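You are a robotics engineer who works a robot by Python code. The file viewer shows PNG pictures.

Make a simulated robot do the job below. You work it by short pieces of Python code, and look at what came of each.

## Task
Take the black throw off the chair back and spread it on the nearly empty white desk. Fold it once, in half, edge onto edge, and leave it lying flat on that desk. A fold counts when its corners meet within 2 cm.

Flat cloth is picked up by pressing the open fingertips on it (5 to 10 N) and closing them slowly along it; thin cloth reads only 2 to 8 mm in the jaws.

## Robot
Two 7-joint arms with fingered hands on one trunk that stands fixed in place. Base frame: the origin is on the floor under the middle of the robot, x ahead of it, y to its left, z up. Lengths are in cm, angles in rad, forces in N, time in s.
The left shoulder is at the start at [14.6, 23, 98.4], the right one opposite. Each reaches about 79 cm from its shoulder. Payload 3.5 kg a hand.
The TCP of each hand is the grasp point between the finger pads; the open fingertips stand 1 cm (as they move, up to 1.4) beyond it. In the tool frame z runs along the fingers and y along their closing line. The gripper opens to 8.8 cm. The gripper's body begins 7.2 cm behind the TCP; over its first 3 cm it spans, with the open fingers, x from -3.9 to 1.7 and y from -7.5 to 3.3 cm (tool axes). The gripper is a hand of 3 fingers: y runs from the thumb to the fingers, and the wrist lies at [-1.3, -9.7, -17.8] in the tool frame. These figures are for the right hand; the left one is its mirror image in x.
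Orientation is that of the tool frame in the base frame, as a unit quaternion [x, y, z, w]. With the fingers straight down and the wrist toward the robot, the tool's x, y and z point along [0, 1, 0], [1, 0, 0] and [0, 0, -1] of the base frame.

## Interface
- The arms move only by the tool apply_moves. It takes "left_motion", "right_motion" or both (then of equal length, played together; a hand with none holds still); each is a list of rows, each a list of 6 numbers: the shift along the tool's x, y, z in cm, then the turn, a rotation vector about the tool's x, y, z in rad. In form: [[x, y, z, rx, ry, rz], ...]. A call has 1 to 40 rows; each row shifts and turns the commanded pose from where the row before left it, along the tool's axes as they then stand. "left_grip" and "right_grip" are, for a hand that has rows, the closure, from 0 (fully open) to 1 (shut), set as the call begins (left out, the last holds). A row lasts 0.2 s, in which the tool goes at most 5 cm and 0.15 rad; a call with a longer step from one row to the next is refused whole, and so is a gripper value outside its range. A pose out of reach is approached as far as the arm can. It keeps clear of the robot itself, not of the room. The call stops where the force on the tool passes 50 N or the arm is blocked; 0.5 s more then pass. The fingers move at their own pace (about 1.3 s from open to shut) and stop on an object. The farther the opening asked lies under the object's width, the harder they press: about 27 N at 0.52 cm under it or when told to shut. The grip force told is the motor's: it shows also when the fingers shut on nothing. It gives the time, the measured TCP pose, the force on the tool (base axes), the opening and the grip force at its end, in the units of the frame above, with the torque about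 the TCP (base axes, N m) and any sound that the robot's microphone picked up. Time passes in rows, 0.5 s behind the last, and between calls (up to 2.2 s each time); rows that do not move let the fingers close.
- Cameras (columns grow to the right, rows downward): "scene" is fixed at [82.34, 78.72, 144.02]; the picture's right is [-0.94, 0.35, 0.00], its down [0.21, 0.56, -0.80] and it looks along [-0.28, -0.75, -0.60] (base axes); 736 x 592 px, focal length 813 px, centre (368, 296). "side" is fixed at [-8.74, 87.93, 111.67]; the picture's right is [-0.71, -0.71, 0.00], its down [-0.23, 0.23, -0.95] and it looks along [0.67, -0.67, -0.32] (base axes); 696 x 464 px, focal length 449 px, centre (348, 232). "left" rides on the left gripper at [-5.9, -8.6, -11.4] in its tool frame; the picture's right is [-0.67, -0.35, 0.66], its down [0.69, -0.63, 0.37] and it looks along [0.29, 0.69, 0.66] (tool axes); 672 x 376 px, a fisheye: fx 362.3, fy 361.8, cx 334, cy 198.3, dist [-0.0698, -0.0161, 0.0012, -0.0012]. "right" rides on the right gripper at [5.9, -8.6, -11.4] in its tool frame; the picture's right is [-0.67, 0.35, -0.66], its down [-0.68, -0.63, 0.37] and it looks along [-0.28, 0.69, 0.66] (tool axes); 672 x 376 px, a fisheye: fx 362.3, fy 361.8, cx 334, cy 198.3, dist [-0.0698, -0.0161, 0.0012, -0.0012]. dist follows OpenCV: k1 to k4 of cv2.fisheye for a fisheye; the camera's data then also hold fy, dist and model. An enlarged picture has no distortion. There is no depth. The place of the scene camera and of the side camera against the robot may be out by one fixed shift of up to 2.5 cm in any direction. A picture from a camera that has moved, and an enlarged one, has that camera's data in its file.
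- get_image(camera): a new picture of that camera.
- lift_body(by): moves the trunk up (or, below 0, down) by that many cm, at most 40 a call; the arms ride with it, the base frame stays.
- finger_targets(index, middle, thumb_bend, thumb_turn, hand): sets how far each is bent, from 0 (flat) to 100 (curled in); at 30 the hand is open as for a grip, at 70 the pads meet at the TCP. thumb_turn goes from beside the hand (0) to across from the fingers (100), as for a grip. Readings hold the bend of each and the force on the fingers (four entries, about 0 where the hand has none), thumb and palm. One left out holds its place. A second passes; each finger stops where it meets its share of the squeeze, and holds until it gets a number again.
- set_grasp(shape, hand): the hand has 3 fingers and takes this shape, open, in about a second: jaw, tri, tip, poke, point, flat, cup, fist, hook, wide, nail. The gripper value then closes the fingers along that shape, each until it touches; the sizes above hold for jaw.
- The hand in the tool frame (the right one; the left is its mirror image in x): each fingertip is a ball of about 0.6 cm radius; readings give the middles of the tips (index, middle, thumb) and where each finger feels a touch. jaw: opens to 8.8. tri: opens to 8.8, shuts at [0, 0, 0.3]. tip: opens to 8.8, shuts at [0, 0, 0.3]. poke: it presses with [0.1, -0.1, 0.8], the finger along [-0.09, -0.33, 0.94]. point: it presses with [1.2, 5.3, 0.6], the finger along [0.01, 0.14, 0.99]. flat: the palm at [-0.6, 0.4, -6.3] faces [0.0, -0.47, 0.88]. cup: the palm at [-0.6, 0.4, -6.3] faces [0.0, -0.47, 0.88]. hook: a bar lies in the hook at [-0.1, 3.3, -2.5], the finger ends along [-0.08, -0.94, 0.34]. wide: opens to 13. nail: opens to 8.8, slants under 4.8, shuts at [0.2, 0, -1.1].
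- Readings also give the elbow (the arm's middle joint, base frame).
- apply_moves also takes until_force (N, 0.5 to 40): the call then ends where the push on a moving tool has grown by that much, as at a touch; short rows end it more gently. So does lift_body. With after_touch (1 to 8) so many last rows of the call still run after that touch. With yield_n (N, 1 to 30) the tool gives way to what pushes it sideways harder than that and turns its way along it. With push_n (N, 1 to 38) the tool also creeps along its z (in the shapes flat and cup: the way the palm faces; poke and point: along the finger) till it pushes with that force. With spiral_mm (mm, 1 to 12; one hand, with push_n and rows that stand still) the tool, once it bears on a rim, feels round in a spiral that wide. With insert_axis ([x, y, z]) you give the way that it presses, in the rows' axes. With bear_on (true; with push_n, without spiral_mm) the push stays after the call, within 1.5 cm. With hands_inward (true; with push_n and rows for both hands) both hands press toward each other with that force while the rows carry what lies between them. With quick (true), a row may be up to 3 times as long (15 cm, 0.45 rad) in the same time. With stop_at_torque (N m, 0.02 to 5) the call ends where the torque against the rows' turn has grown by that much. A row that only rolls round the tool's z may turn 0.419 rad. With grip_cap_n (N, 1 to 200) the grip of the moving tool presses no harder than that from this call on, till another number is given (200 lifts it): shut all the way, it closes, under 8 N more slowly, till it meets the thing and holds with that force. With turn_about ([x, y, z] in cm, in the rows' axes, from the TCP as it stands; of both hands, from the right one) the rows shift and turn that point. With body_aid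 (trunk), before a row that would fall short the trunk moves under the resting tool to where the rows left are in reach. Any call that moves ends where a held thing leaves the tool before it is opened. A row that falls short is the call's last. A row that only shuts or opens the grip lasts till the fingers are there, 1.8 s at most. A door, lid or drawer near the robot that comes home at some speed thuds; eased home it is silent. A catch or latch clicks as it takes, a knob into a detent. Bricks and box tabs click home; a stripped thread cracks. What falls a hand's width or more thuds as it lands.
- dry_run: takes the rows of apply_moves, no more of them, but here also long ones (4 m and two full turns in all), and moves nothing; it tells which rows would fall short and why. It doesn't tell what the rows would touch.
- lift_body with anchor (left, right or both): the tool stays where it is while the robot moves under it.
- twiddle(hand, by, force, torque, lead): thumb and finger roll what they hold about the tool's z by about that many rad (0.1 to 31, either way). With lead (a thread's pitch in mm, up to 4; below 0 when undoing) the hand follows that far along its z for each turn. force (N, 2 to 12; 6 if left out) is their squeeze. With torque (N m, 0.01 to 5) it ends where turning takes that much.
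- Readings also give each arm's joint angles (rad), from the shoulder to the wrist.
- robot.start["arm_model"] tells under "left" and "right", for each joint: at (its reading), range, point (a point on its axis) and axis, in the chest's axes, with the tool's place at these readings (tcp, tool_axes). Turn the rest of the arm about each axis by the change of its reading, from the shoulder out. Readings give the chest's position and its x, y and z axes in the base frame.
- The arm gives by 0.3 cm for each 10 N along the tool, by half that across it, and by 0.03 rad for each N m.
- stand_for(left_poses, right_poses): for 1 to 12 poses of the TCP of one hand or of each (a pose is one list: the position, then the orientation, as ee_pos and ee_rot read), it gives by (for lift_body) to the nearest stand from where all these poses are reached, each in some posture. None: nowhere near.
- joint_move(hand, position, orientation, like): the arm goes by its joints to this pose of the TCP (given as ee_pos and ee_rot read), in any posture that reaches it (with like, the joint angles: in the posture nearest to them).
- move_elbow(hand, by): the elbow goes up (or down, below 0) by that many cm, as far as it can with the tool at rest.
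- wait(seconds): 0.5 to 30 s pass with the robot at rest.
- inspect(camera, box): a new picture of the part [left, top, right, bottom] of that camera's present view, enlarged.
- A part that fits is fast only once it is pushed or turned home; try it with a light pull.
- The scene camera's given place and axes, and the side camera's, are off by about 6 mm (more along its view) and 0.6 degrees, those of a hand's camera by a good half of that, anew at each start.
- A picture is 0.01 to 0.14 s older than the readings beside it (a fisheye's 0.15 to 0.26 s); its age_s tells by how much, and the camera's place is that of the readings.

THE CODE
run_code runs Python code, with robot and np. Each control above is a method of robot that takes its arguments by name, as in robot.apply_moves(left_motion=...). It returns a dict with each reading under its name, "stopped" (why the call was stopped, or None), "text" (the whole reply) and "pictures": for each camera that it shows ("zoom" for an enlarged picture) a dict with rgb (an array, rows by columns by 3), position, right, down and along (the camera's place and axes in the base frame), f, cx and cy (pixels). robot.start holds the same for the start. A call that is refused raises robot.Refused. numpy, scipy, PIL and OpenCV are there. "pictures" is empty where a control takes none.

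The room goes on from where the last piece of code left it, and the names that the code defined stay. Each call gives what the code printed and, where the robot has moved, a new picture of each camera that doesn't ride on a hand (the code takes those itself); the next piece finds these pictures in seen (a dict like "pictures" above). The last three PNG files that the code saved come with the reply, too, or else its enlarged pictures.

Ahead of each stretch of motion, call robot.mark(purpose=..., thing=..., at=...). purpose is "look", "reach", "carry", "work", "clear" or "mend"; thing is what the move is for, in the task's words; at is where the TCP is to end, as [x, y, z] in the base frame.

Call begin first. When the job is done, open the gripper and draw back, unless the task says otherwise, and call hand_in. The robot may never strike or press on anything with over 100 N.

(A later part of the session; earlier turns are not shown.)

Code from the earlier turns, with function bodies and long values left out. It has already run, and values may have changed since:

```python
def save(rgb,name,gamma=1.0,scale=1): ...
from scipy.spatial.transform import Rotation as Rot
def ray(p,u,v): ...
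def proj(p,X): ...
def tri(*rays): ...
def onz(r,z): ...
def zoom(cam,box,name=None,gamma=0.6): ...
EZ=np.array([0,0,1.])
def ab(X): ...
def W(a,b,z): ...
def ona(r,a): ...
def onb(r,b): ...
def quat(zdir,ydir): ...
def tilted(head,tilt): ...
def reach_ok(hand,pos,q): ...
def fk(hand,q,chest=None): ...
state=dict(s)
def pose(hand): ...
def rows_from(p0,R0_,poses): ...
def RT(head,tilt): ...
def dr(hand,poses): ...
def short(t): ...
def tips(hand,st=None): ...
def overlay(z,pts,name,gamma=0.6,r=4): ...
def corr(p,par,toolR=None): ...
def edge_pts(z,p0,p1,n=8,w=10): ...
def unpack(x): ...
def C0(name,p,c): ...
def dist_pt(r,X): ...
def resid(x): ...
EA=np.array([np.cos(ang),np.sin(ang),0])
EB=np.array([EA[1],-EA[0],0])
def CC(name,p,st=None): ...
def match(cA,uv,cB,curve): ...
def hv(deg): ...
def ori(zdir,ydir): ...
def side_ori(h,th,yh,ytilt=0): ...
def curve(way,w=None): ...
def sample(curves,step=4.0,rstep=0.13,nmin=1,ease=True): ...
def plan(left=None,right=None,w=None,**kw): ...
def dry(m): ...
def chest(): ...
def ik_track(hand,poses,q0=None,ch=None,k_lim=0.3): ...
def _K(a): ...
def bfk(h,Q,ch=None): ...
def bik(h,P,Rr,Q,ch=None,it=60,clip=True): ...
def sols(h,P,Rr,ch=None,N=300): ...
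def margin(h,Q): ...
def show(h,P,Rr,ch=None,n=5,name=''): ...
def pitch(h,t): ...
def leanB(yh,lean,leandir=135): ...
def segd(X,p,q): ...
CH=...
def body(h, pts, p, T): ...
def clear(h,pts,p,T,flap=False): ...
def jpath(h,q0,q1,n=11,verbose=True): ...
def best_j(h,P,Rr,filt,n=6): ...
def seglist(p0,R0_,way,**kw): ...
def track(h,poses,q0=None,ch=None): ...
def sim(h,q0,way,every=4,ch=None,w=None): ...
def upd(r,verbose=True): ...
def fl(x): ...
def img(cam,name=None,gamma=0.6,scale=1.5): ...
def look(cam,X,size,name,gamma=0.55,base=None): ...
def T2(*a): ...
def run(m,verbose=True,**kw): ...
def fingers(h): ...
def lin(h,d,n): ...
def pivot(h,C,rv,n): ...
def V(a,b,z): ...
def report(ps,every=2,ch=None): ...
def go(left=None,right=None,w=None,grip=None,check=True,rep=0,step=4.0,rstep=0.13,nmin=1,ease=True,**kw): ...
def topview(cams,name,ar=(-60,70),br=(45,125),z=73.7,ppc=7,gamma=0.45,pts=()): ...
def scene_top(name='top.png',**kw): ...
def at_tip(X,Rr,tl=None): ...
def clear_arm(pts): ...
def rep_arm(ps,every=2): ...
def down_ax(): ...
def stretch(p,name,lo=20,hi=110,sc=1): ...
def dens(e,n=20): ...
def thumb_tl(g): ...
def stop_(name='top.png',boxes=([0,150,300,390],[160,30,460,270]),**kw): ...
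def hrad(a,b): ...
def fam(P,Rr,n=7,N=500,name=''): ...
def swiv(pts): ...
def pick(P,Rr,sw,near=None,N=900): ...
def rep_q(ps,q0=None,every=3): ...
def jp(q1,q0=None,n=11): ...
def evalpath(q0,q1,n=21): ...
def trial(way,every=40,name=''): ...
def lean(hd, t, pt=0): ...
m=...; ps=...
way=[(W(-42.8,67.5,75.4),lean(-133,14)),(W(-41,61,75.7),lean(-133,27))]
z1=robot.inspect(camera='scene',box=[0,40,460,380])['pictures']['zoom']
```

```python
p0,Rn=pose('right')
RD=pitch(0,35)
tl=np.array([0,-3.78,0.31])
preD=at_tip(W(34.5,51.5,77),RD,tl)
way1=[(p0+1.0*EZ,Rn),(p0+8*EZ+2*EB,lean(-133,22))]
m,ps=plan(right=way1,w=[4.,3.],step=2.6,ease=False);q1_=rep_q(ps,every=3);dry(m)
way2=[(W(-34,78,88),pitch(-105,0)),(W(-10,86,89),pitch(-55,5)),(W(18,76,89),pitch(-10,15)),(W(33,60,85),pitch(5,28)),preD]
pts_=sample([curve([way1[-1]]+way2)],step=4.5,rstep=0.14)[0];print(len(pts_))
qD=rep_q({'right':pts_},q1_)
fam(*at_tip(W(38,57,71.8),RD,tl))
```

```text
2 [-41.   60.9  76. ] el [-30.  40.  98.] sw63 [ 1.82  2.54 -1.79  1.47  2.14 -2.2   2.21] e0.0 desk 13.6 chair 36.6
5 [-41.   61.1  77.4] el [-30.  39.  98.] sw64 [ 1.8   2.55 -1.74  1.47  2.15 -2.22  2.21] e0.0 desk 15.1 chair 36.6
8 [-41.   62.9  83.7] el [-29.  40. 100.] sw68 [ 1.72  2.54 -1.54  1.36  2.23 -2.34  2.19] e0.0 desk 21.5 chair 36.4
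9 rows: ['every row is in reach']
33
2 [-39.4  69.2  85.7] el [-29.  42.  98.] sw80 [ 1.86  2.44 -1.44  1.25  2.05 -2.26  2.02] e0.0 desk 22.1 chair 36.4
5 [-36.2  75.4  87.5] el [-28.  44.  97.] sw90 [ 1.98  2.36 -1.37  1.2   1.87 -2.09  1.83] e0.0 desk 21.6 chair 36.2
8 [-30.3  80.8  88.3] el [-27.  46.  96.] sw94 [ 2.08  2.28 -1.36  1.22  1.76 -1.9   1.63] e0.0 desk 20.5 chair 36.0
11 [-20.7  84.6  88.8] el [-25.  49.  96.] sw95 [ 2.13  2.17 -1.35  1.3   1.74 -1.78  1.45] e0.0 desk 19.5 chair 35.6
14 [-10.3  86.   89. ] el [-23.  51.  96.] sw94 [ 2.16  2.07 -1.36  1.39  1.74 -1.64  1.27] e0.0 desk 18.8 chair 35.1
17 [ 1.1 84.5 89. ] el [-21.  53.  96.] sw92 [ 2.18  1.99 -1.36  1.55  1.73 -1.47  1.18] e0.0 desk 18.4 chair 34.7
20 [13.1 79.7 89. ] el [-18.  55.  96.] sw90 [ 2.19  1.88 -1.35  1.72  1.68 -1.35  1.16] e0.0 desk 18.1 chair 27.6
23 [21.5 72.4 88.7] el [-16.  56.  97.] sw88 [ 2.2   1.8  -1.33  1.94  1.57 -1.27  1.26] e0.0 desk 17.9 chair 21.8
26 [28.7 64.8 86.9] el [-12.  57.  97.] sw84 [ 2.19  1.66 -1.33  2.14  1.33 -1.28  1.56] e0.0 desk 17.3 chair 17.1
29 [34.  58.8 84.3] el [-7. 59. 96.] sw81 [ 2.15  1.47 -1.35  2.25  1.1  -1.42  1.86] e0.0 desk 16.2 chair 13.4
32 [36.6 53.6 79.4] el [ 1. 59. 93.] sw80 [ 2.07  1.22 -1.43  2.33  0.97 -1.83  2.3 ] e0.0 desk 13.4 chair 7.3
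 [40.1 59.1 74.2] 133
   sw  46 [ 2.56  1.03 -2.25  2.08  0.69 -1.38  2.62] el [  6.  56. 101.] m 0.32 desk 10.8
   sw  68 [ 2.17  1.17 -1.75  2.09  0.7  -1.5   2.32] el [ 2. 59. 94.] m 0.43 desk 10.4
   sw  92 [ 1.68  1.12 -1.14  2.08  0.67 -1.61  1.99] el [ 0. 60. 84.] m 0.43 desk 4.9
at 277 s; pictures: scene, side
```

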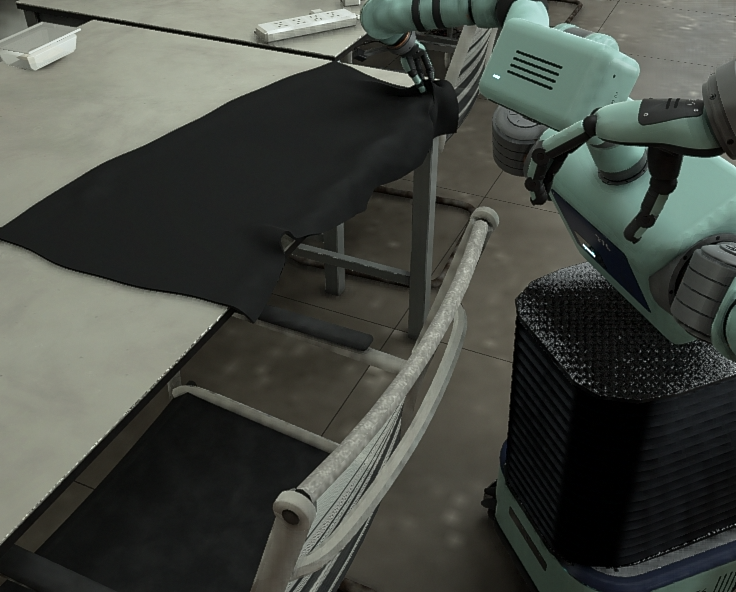

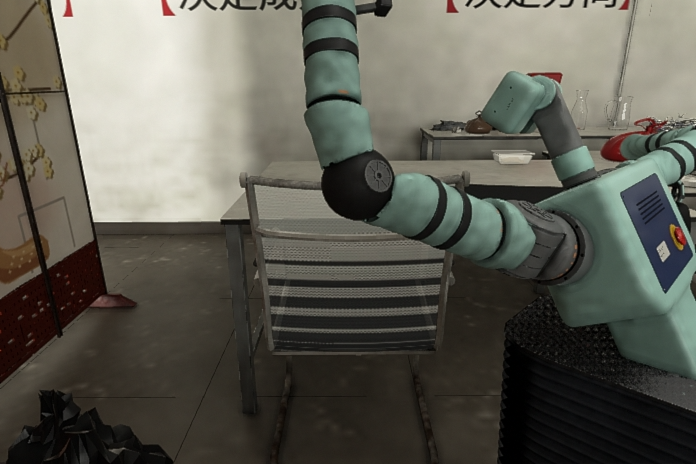

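```python
robot.mark(purpose='clear',thing='black throw',at=fl(way1[-1][0]))
r=go(right=way1,w=[4.,3.],step=2.6,ease=False,grip=0.3)
way2=[(W(-34,78,88),pitch(-105,0)),(W(-10,86,89),pitch(-55,5)),(W(18,76,89),pitch(-10,15)),(W(33,62,85),pitch(5,26)),(W(37,56.5,80),pitch(3,30))]
robot.mark(purpose='reach',thing='black throw',at=fl(way2[-1][0]))
r=go(right=way2,step=4.5,rstep=0.14);fingers('right')
cs=stop_()
z1=robot.inspect(camera='scene',box=[180,220,330,350])['pictures']['zoom'];stretch(z1,'a.png',5,110,1.2);S=CC('scene',z1)
z2=robot.inspect(camera='right',box=[130,150,400,376])['pictures']['zoom'];save(z2['rgb'],'b.png',0.5,1.2);Z=CC('right',z2)
```

```text
stopped: None t 279.5
left [ 58.3  10.8 112.4] F [1.4, 0.4, -0.1] w 6.29 gf 0.2 q [ 2.46  1.71 -0.69  1.43  2.86 -2.22  0.77] elb [ 55.1 -14.4 100.2]
right [-40.8  63.1  83.8] F [0.1, 0.9, -0.1] w 6.16 gf 0.1 q [ 1.73  2.54 -1.54  1.34  2.24 -2.35  2.18] elb [-29.2  39.4 100.3]
["right joints allow a turn about the tool's z of: [0.698, 0.0]"]
stopped: None t 287.3
left [ 58.5  10.6 112.3] F [-0.7, 0.4, 0.3] w 6.29 gf 0.1 q [ 2.45  1.72 -0.69  1.44  2.86 -2.21  0.76] elb [ 54.9 -14.7 100.2]
right [37.  56.3 79.8] F [0.6, 0.1, 0.0] w 6.16 gf 0.0 q [ 2.07  1.31 -1.39  2.26  0.99 -1.58  2.06] elb [-1.8 59.3 93.8]
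["right joints allow a turn about the tool's z of: [0.698, -0.873]"]
right tips [array([39.8, 58.1, 81.3]), array([38.9, 59.2, 81.4]), array([34.7, 54.1, 77.5])] ff [0.0, 0.1, 0.1, 0.1, 0.0, 0.1] bend [42.0, 42.0, 42.0, 99.0]
at 287 s; pictures: scene, side, top.png, a.png, b.png
```

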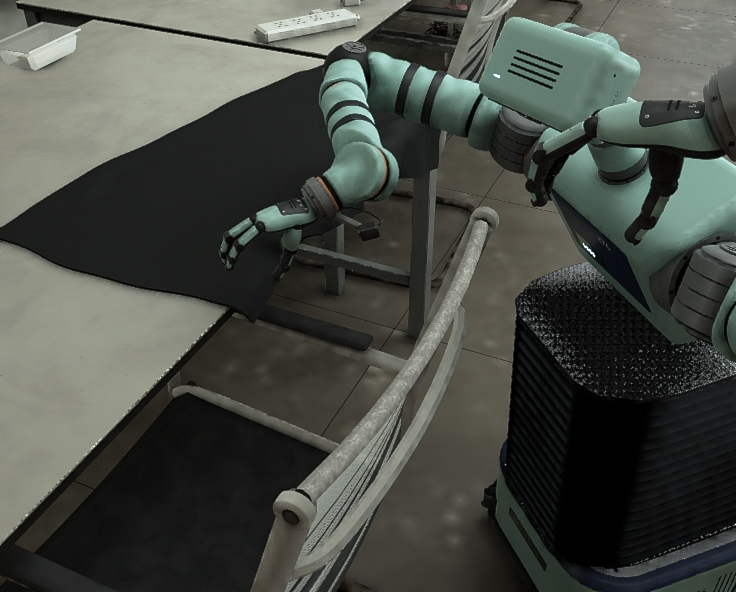

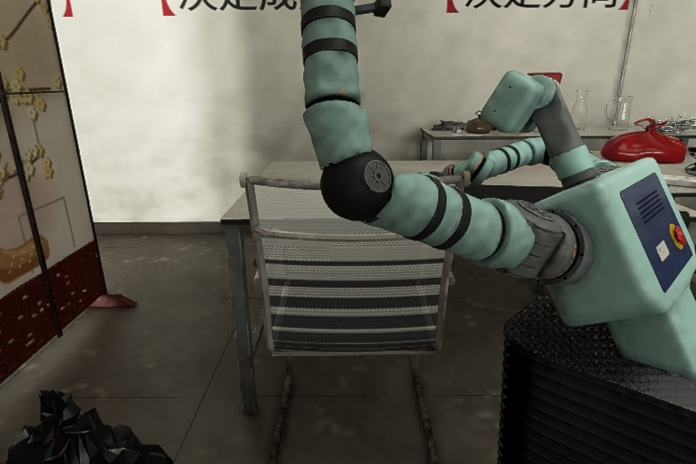

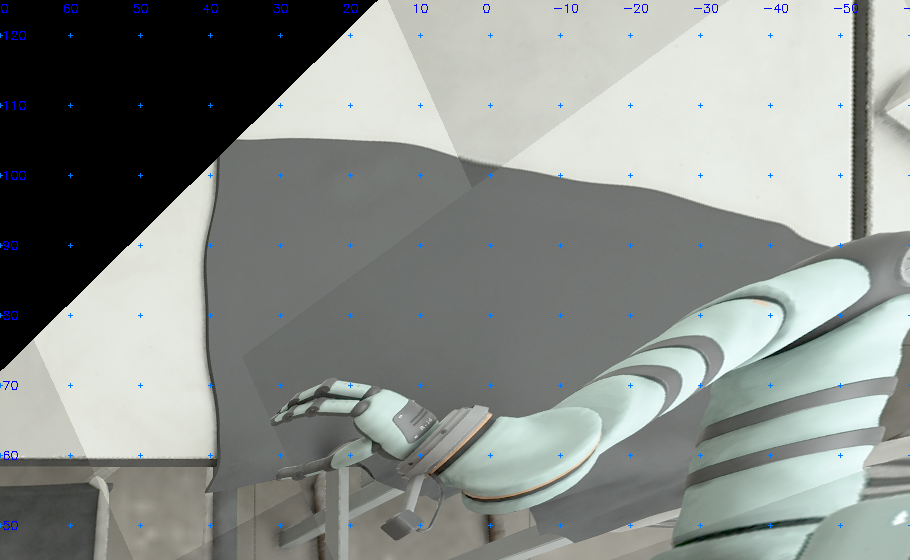

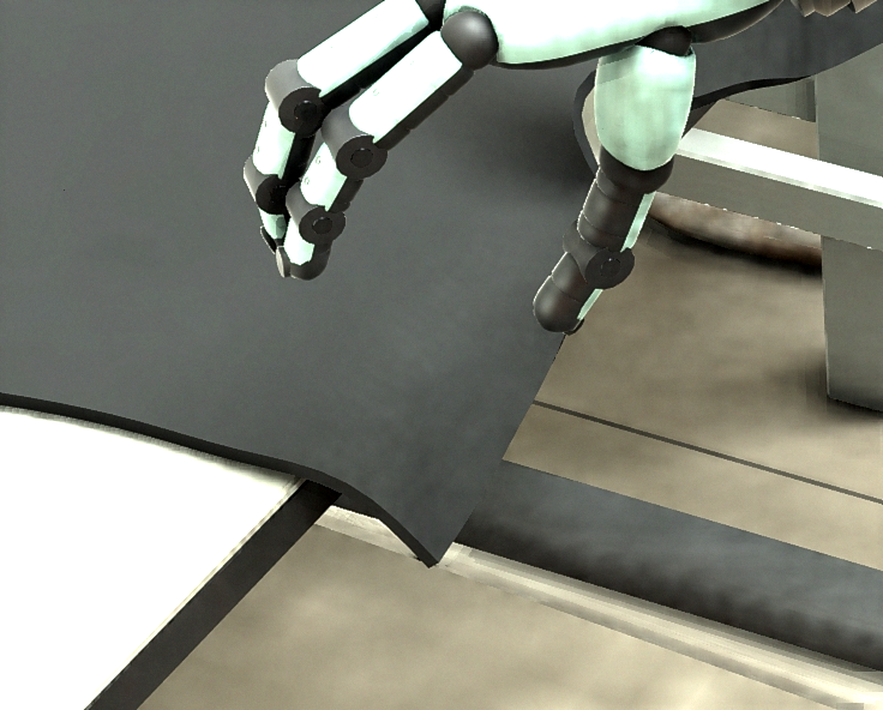

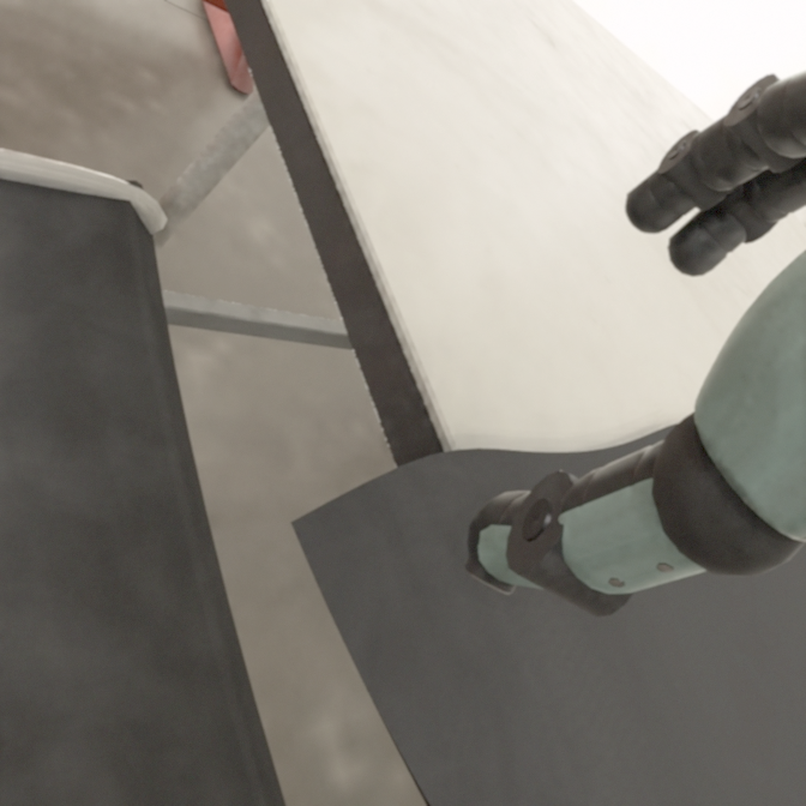

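```python
print('D',T2(ray(S,437/1.2,563/1.2),ray(Z,292/1.2,522/1.2)))
eS=dens(np.array([(437,563),(470,515),(505,455),(535,398),(565,338)],float)/1.2)
for p in np.array([(320,585),(352,650),(388,725),(428,805)])/1.2:
    r2=ray(Z,*p);res=[(tri(ray(S,*q),r2),q) for q in eS];errs=np.array([np.max(x[0][1]) for x in res]);j=errs.argmin()
    print(ab(res[j][0][0]),errs[j].round(2))
print('desk edge',[ab(onz(ray(Z,u/1.2,v/1.2),73.35)) for u,v in [(443,448),(390,320),(330,170)]])
print([ (ab(a),ab(b)) for a,b in CH])
```

```text
D (array([38.5, 56.1, 71.7]), [0.04, 0.04])
[37.  56.  72.1] 0.0
[35.6 56.1 72.3] 0.0
[34.1 56.5 72.3] 0.01
[32.7 56.8 72.3] 0.01
desk edge [array([39.3, 59.6, 73.4]), array([43.2, 59.5, 73.4]), array([48.8, 59.6, 73.4])]
[(array([31.5, 25.8, 93. ]), array([55. , 23.5, 92. ])), (array([55. , 23.5, 92. ]), array([78. , 25.8, 93. ])), (array([32.2, 26. , 93. ]), array([32.2, 32.5, 68. ])), (array([32.2, 32.5, 68. ]), array([32.2, 35. , 48. ])), (array([77.5, 26. , 93. ]), array([77.5, 32.5, 68. ])), (array([30.2, 35.5, 66. ]), array([30.2, 68. , 66. ])), (array([79. , 35.5, 66. ]), array([79., 68., 66.])), (array([32., 35., 48.]), array([32., 75., 49.]))]
at 287 s; pictures: none, as the robot has not moved
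```

```python
RD=pitch(0,34)
tl=np.array(state['right_fingertips'][2])
way=[at_tip(W(34.8,53.9,73.3),RD,tl),at_tip(W(35.4,55.0,71.1),RD,tl),at_tip(W(36.5,57.3,71.4),RD,tl)]
robot.mark(purpose='reach',thing='black throw',at=fl(way[-1][0]))
m,ps=plan(right=way,w=[3.,2.,2.5],step=1.3);rep_q(ps,every=3)
print([clear('right',t[1],p[0],p[1].as_matrix()) for t,p in list(zip(track('right',ps['right']),ps['right']))[::3]])
```

```text
2 [36.9 56.1 77. ] el [-1. 60. 92.] sw80 [ 1.99  1.26 -1.43  2.26  0.86 -1.65  2.18] e0.0 desk 11.8 chair 6.7
5 [37.3 56.9 73.7] el [-0. 60. 90.] sw80 [ 1.91  1.22 -1.47  2.22  0.72 -1.65  2.24] e0.0 desk 9.3 chair 4.1
8 [38.3 58.8 73.7] el [-0. 60. 90.] sw79 [ 1.92  1.22 -1.47  2.15  0.69 -1.55  2.18] e0.0 desk 9.0 chair 4.8
9 [38.6 59.4 73.9] el [-0. 60. 90.] sw79 [ 1.93  1.23 -1.47  2.13  0.69 -1.52  2.17] e0.0 desk 9.0 chair 5.1
[{'chair': np.float64(8.6), 'ci': 17, 'desk': np.float64(6.5), 'di': 17, 'flap': np.float64(17.6)}, {'chair': np.float64(5.7), 'ci': 17, 'desk': np.float64(4.1), 'di': 16, 'flap': np.float64(17.0)}, {'chair': np.float64(4.2), 'ci': 17, 'desk': np.float64(1.7), 'di': 16, 'flap': np.float64(18.5)}, {'chair': np.float64(5.1), 'ci': 17, 'desk': np.float64(2.0), 'di': 16, 'flap': np.float64(20.2)}]
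at 287 s; pictures: none, as the robot has not moved
```

```python
r=go(right=way,w=[3.,2.,2.5],step=1.3,until_force=5);fingers('right')
z1=robot.inspect(camera='scene',box=[180,220,330,350])['pictures']['zoom'];stretch(z1,'a.png',5,110,1.2);S=CC('scene',z1)
z2=robot.inspect(camera='right',box=[180,150,420,376])['pictures']['zoom'];save(z2['rgb'],'b.png',0.5,1.2);Z=CC('right',z2)
```

```text
stopped: None t 291.5
left [ 58.4  10.6 112.3] F [0.0, -1.3, -0.3] w 6.29 gf 0.0 q [ 2.47  1.71 -0.69  1.43  2.87 -2.23  0.78] elb [ 54.9 -14.6 100. ]
right [38.4 59.6 74. ] F [-0.7, -1.0, -0.3] w 6.16 gf 0.0 q [ 1.96  1.25 -1.49  2.15  0.7  -1.52  2.17] elb [-1.1 59.7 90.3]
["right joints allow a turn about the tool's z of: [0.698, -1.396]"]
right tips [array([41. , 61.5, 75.7]), array([40. , 62.5, 75.8]), array([36.3, 57.5, 71.5])] ff [0.0, 0.0, 0.0, 0.0, 0.0, 0.0] bend [42.0, 42.0, 42.0, 99.0]
at 292 s; pictures: scene, side, a.png, b.png
```

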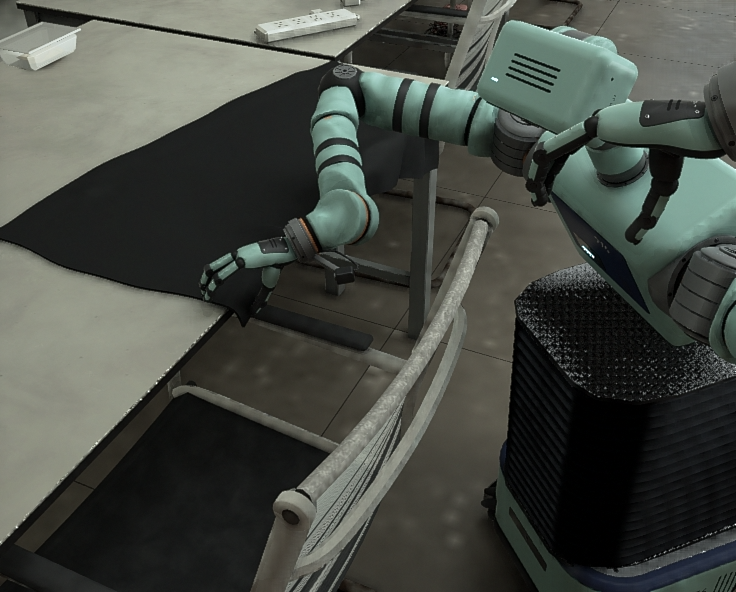

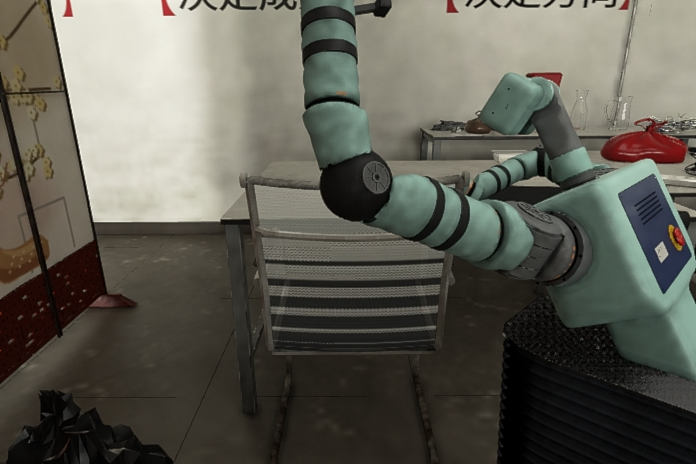

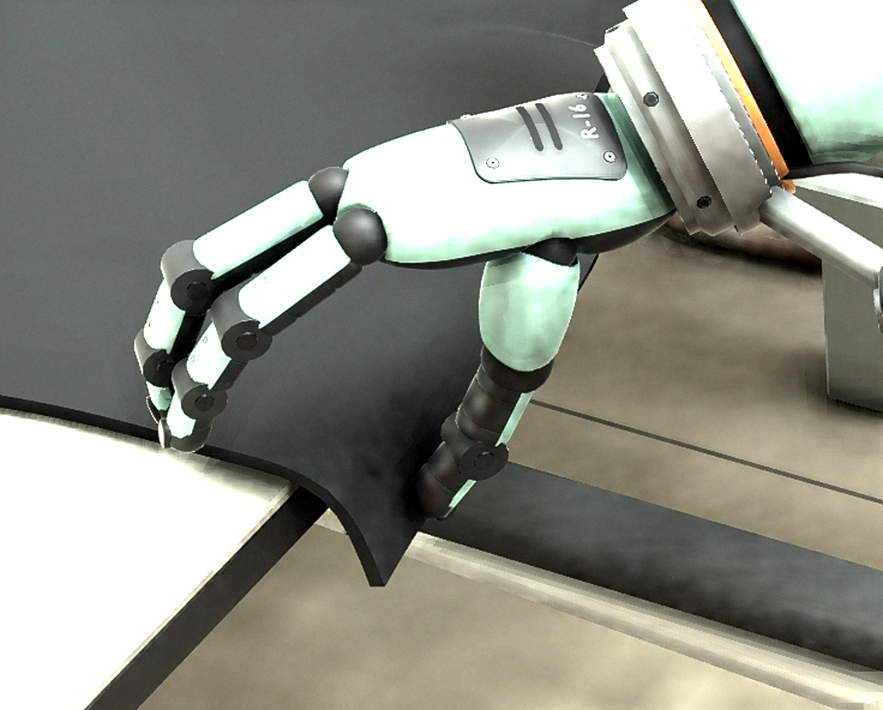

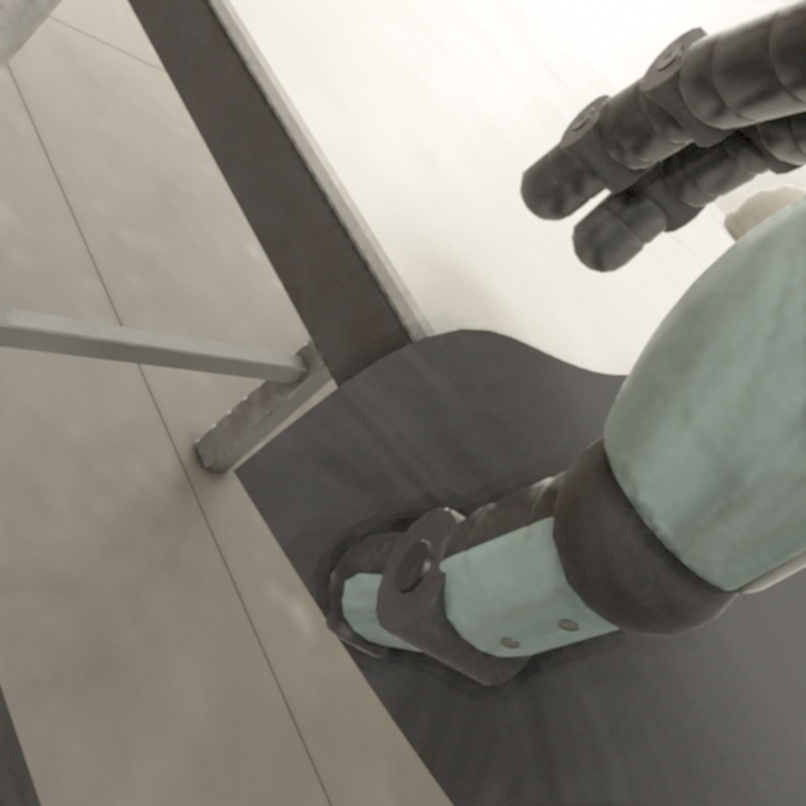

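```python
RD=pitch(0,41)
w1=at_tip(W(35.6,53.8,70.6),pitch(0,39),tl)
robot.mark(purpose='mend',thing='black throw',at=fl(at_tip(W(36.4,57.5,70.4),RD,tl)[0]))
way=[w1,at_tip(W(35.8,54.4,69.8),RD,tl)]
m,ps=plan(right=way,step=1.3);rep_q(ps,every=3)
print([clear('right',t[1],p[0],p[1].as_matrix()) for t,p in list(zip(track('right',ps['right']),ps['right']))[-1:]])
r=go(right=way,step=1.3);fingers('right')
z1=robot.inspect(camera='scene',box=[180,230,330,360])['pictures']['zoom'];stretch(z1,'a.png',5,110,1.2);S=CC('scene',z1)
z2=robot.inspect(camera='right',box=[180,150,420,376])['pictures']['zoom'];save(z2['rgb'],'b.png',0.5,1.2);Z=CC('right',z2)
```

```text
2 [37.6 56.2 73.7] el [ 1. 60. 89.] sw80 [ 1.91  1.19 -1.49  2.24  0.68 -1.72  2.31] e0.0 desk 8.7 chair 4.2
5 [37.6 56.3 72.6] el [ 1. 60. 88.] sw80 [ 1.87  1.17 -1.52  2.24  0.56 -1.76  2.36] e0.0 desk 7.2 chair 3.5
[{'chair': np.float64(3.5), 'ci': 17, 'desk': np.float64(1.3), 'di': 16, 'flap': np.float64(17.0)}]
stopped: None t 293.2
left [ 58.5  10.6 112.3] F [-0.1, 0.6, -0.2] w 6.29 gf 0.0 q [ 2.47  1.71 -0.69  1.43  2.87 -2.23  0.78] elb [ 54.9 -14.6 100. ]
right [37.9 56.2 72.5] F [-0.1, -0.6, 0.0] w 6.16 gf 0.0 q [ 1.86  1.17 -1.49  2.25  0.57 -1.78  2.35] elb [ 0.7 59.8 87.3]
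["right joints allow a turn about the tool's z of: [1.92, -1.745]"]
right tips [array([40.4, 57.9, 74.6]), array([39.4, 58.9, 74.7]), array([36.1, 54.2, 69.7])] ff [0.0, 0.1, 0.0, 0.0, 0.1, 0.0] bend [42.0, 42.0, 42.0, 99.0]
at 293 s; pictures: scene, side, a.png, b.png
```

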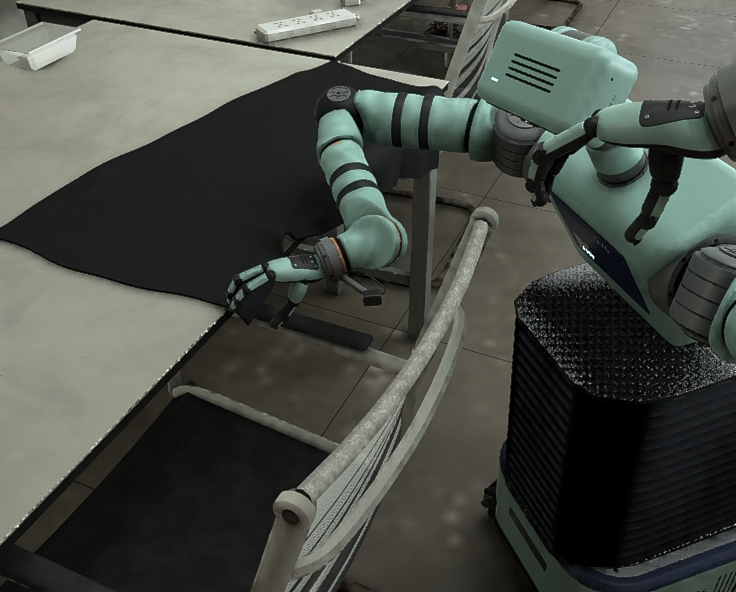

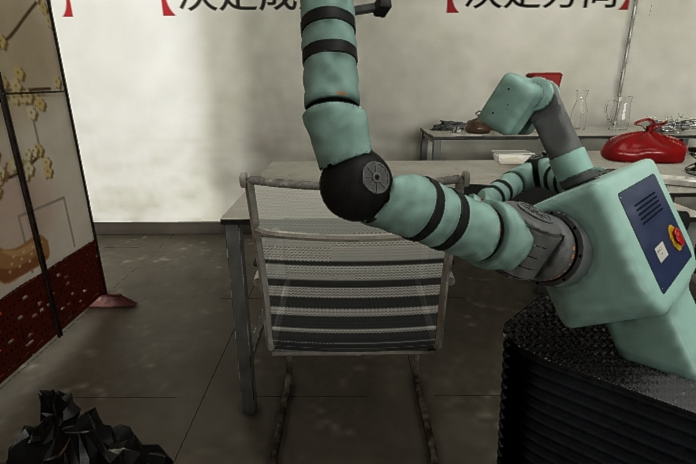

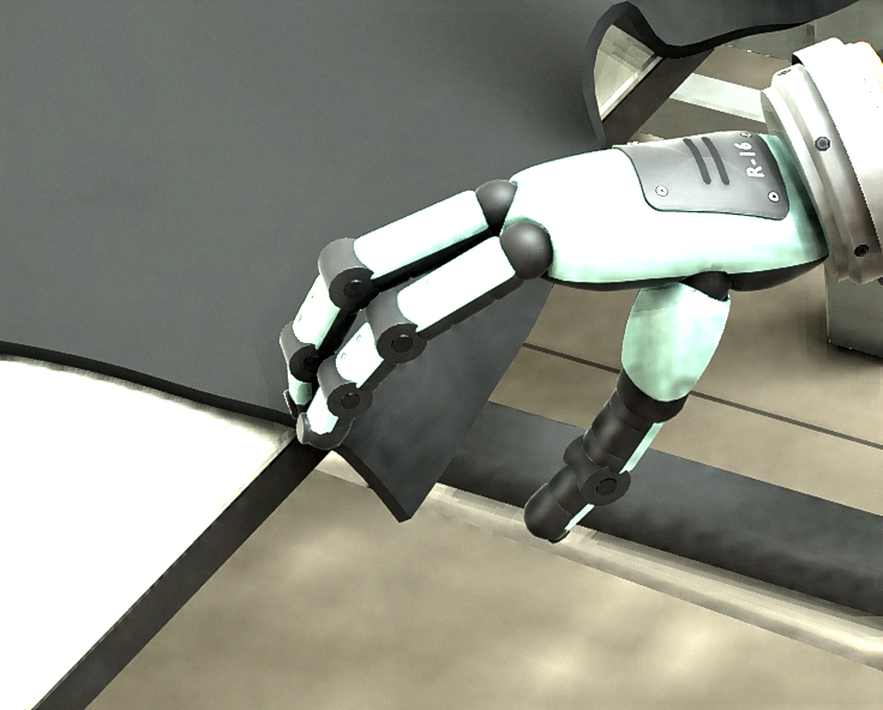

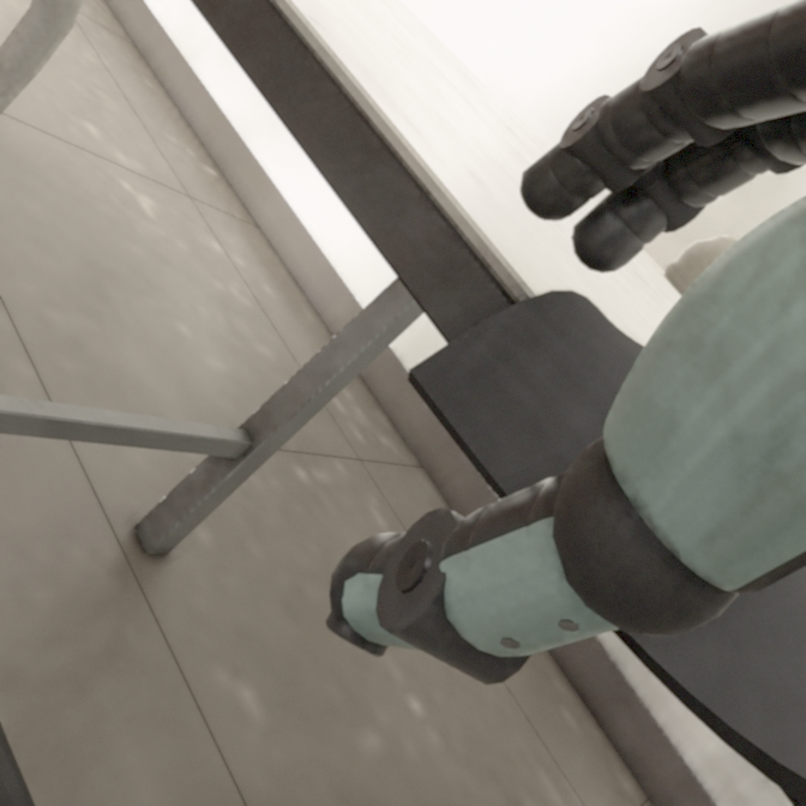

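```python
Dm,e=T2(ray(S,411/1.2,518/1.2),ray(Z,413/1.2,370/1.2));print('D',Dm,e)
way=[at_tip(W(36.4,56.6,69.85),RD,tl),at_tip(W(36.6,58.0,70.2),RD,tl),at_tip(W(36.6,58.0,71.9),RD,tl)]
robot.mark(purpose='reach',thing='black throw',at=fl(way[-1][0]))
if Dm[2]>71:
    r=go(right=way,w=[2.,1.5,1.8],step=0.9,until_force=5);fingers('right')
z1=robot.inspect(camera='scene',box=[180,230,330,360])['pictures']['zoom'];stretch(z1,'a.png',5,110,1.2);S=CC('scene',z1)
z2=robot.inspect(camera='right',box=[180,150,420,376])['pictures']['zoom'];save(z2['rgb'],'b.png',0.5,1.2);Z=CC('right',z2)
```

```text
D [39.  56.6 71.3] [0.11, 0.11]
stopped: None t 296.6
left [ 58.5  10.6 112.3] F [-0.3, 0.0, 0.1] w 6.29 gf 0.1 q [ 2.46  1.71 -0.69  1.44  2.86 -2.22  0.77] elb [ 54.9 -14.7 100.2]
right [38.3 60.1 74.7] F [0.8, 0.7, 0.4] w 6.16 gf 0.1 q [ 1.93  1.25 -1.51  2.17  0.56 -1.58  2.26] elb [-1.  59.8 89.7]
["right joints allow a turn about the tool's z of: [1.92, -1.571]"]
right tips [array([40.7, 61.8, 76.8]), array([39.7, 62.8, 77. ]), array([36.4, 58.1, 71.9])] ff [0.0, 0.1, 0.0, 0.0, 0.1, 0.0] bend [42.0, 42.0, 42.0, 99.0]
at 297 s; pictures: scene, side, a.png, b.png
```

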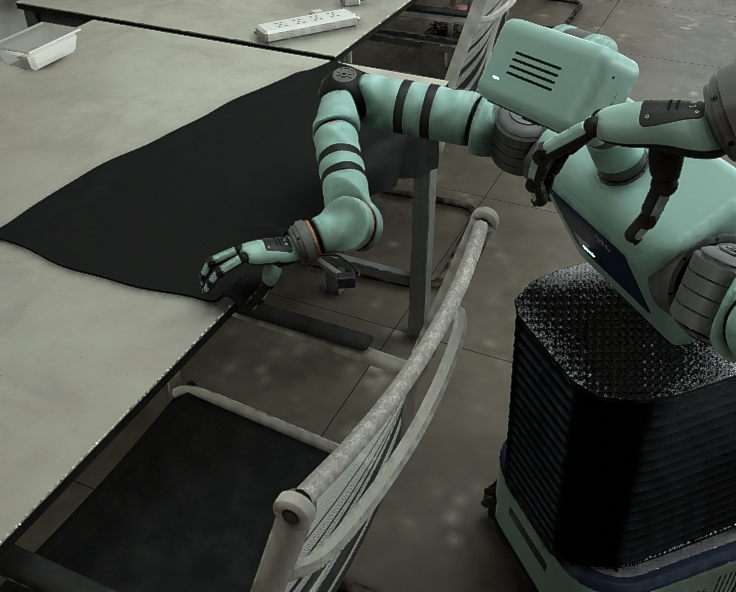

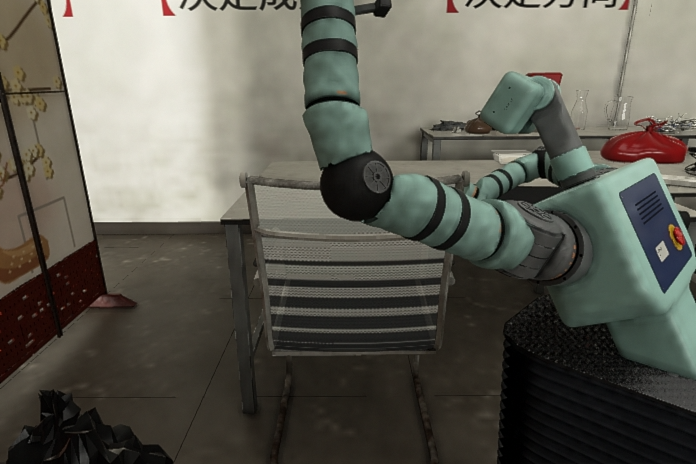

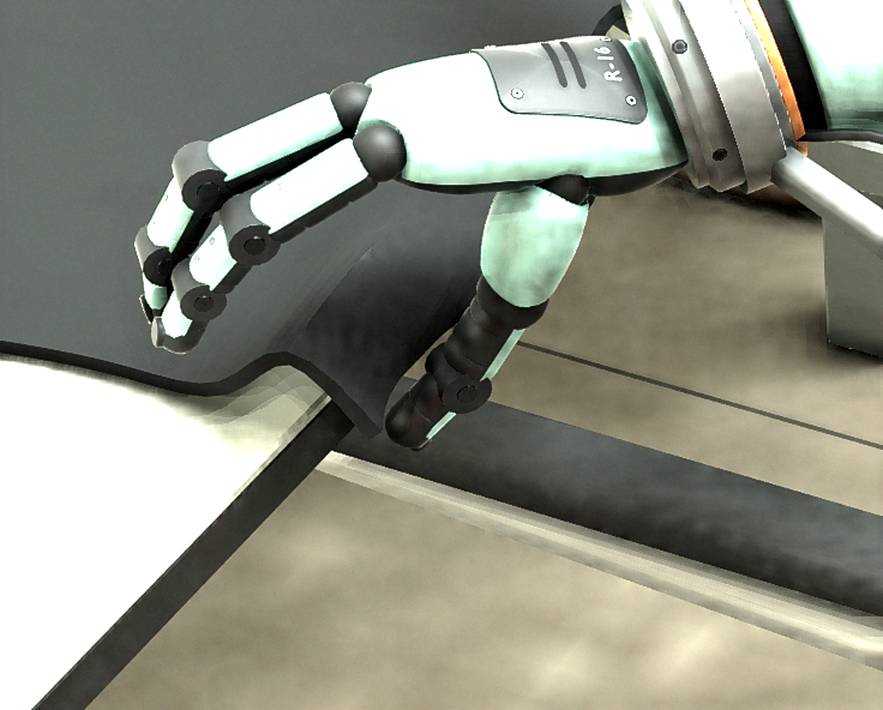

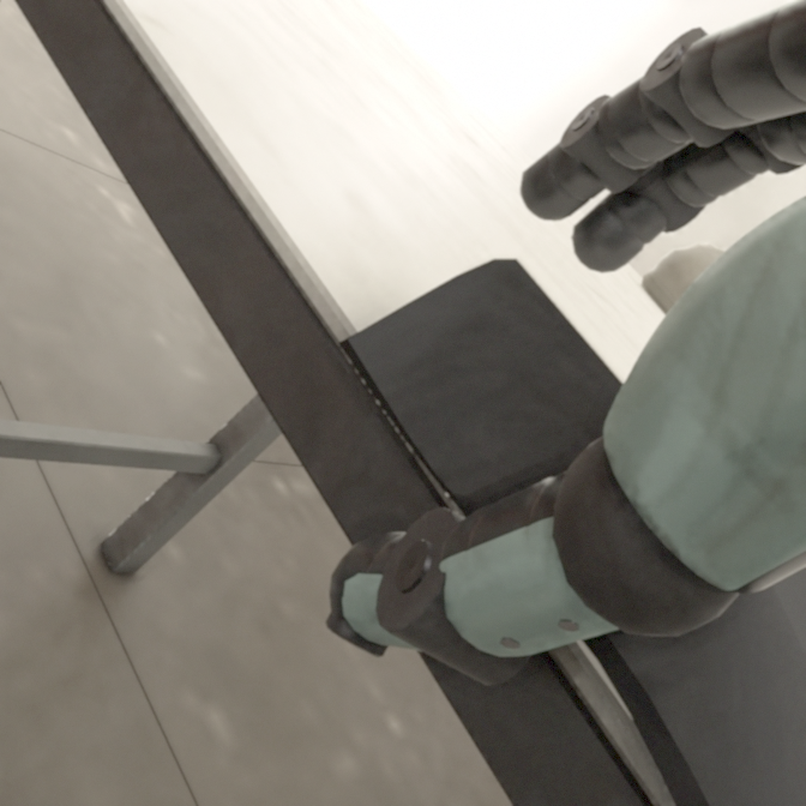

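```python
tg=at_tip(W(36.7,58.3,75.8),pitch(0,44),tl)
robot.mark(purpose='reach',thing='black throw',at=fl(tg[0]))
r=go(right=[tg],step=1.0);fingers('right')
z1=robot.inspect(camera='scene',box=[170,210,320,340])['pictures']['zoom'];stretch(z1,'a.png',5,110,1.2);S=CC('scene',z1)
z2=robot.inspect(camera='right',box=[180,150,420,376])['pictures']['zoom'];save(z2['rgb'],'b.png',0.5,1.2);Z=CC('right',z2)
```

```text
stopped: None t 297.9
left [ 58.5  10.6 112.3] F [0.8, 0.0, -0.1] w 6.29 gf 0.1 q [ 2.46  1.71 -0.69  1.44  2.86 -2.22  0.77] elb [ 54.9 -14.7 100.2]
right [38.4 60.1 78.7] F [-0.9, -0.1, 0.0] w 6.16 gf 0.0 q [ 1.97  1.28 -1.46  2.2   0.59 -1.6   2.22] elb [-1.8 60.  90.9]
["right joints allow a turn about the tool's z of: [0.698, -1.396]"]
right tips [array([40.8, 61.7, 80.9]), array([39.8, 62.7, 81.1]), array([36.7, 58.3, 75.7])] ff [0.0, 0.0, 0.0, 0.1, 0.0, 0.1] bend [42.0, 42.0, 42.0, 99.0]
at 299 s; pictures: scene, side, a.png, b.png
```

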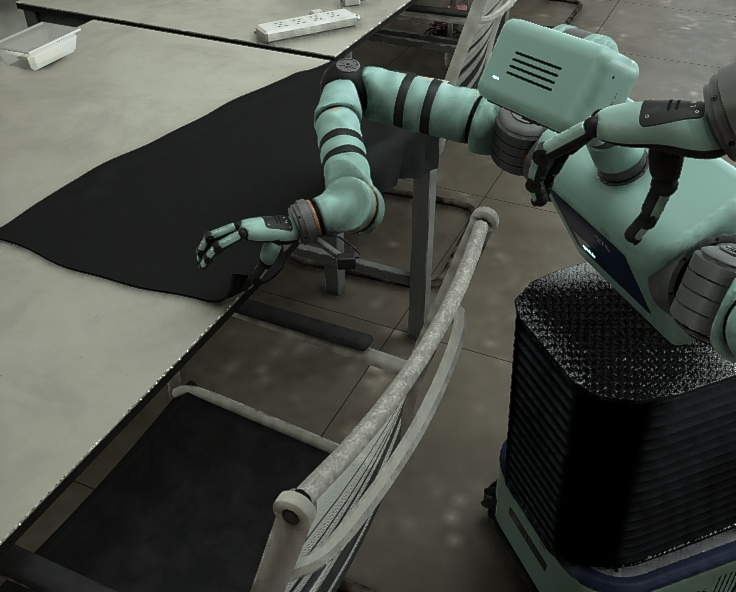

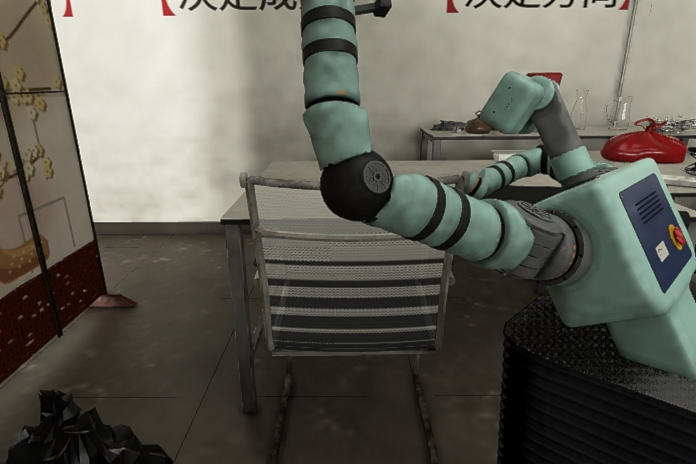

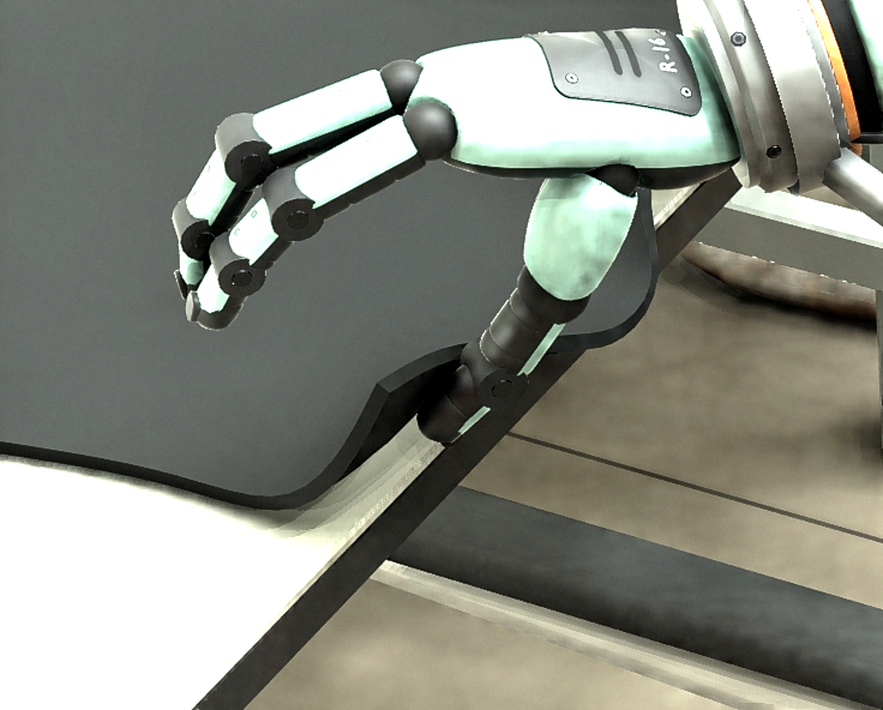

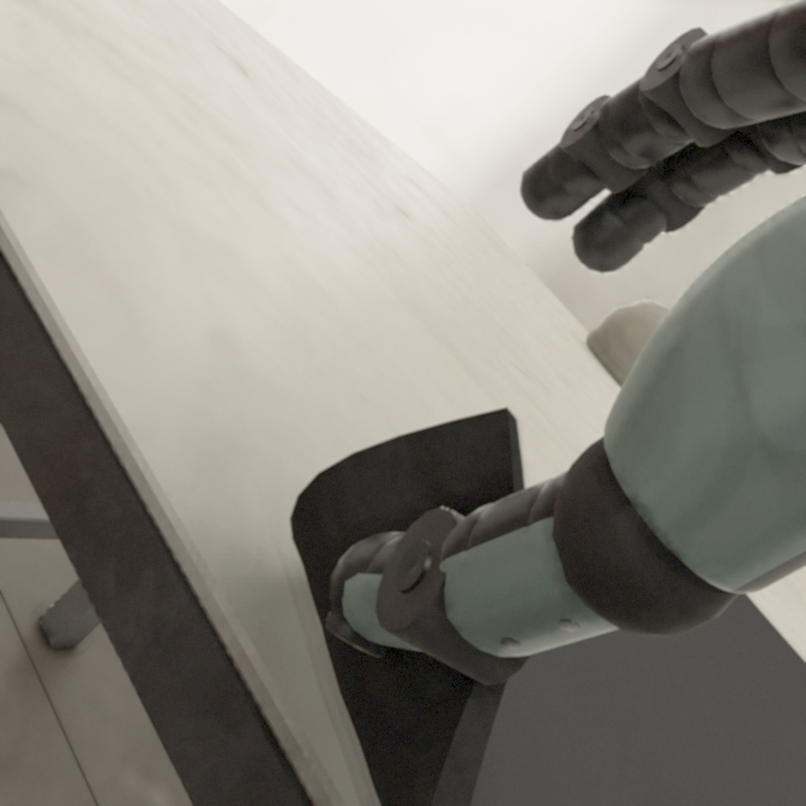

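```python
Dm,e=T2(ray(S,380/1.2,384/1.2),ray(Z,512/1.2,410/1.2));print('D',Dm,e)
p0,Rn=pose('right')
d=Rn.inv().apply(Rn.apply([0,-2.5,0])-0.3*EZ+0.2*EA+0.3*EB)
rows=[fl(np.r_[d*w_,0,0,0]) for w_ in np.array([0.5,1,1,1,1,1,1,1,0.5])/8]+[[0]*6]*2
robot.mark(purpose='reach',thing='black throw',at=fl(p0+Rn.apply(d)))
r=run({'right_motion':rows},right_grip=1.0);fingers('right')
z1=robot.inspect(camera='scene',box=[190,240,300,330])['pictures']['zoom'];stretch(z1,'a.png',5,110,1.2);S=CC('scene',z1)
z2=robot.inspect(camera='right',box=[230,150,420,340])['pictures']['zoom'];stretch(z2,'b.png',0,100,1.2);Z=CC('right',z2)
```

```text
D [37.8 59.2 78.2] [0.37, 0.37]
stopped: None t 301.4
left [ 58.5  10.6 112.3] F [-0.3, -0.3, 0.0] w 6.29 gf 0.0 q [ 2.46  1.71 -0.69  1.44  2.86 -2.22  0.78] elb [ 55.  -14.8 100.4]
right [37.5 59.1 76.7] F [0.2, -0.1, 1.0] w 0.01 gf 13.6 q [ 1.93  1.28 -1.48  2.24  0.55 -1.65  2.28] elb [-1.7 59.9 90.1]
["right joints allow a turn about the tool's z of: [1.92, -1.571]"]
right tips [array([38. , 58.9, 76.5]), array([37.3, 60.2, 76.5]), array([37.2, 58.8, 75.8])] ff [0.0, 0.0, 0.0, 0.0, 0.0, 0.0] bend [71.0, 70.0, 70.0, 100.0]
at 301 s; pictures: scene, side, a.png, b.png
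```

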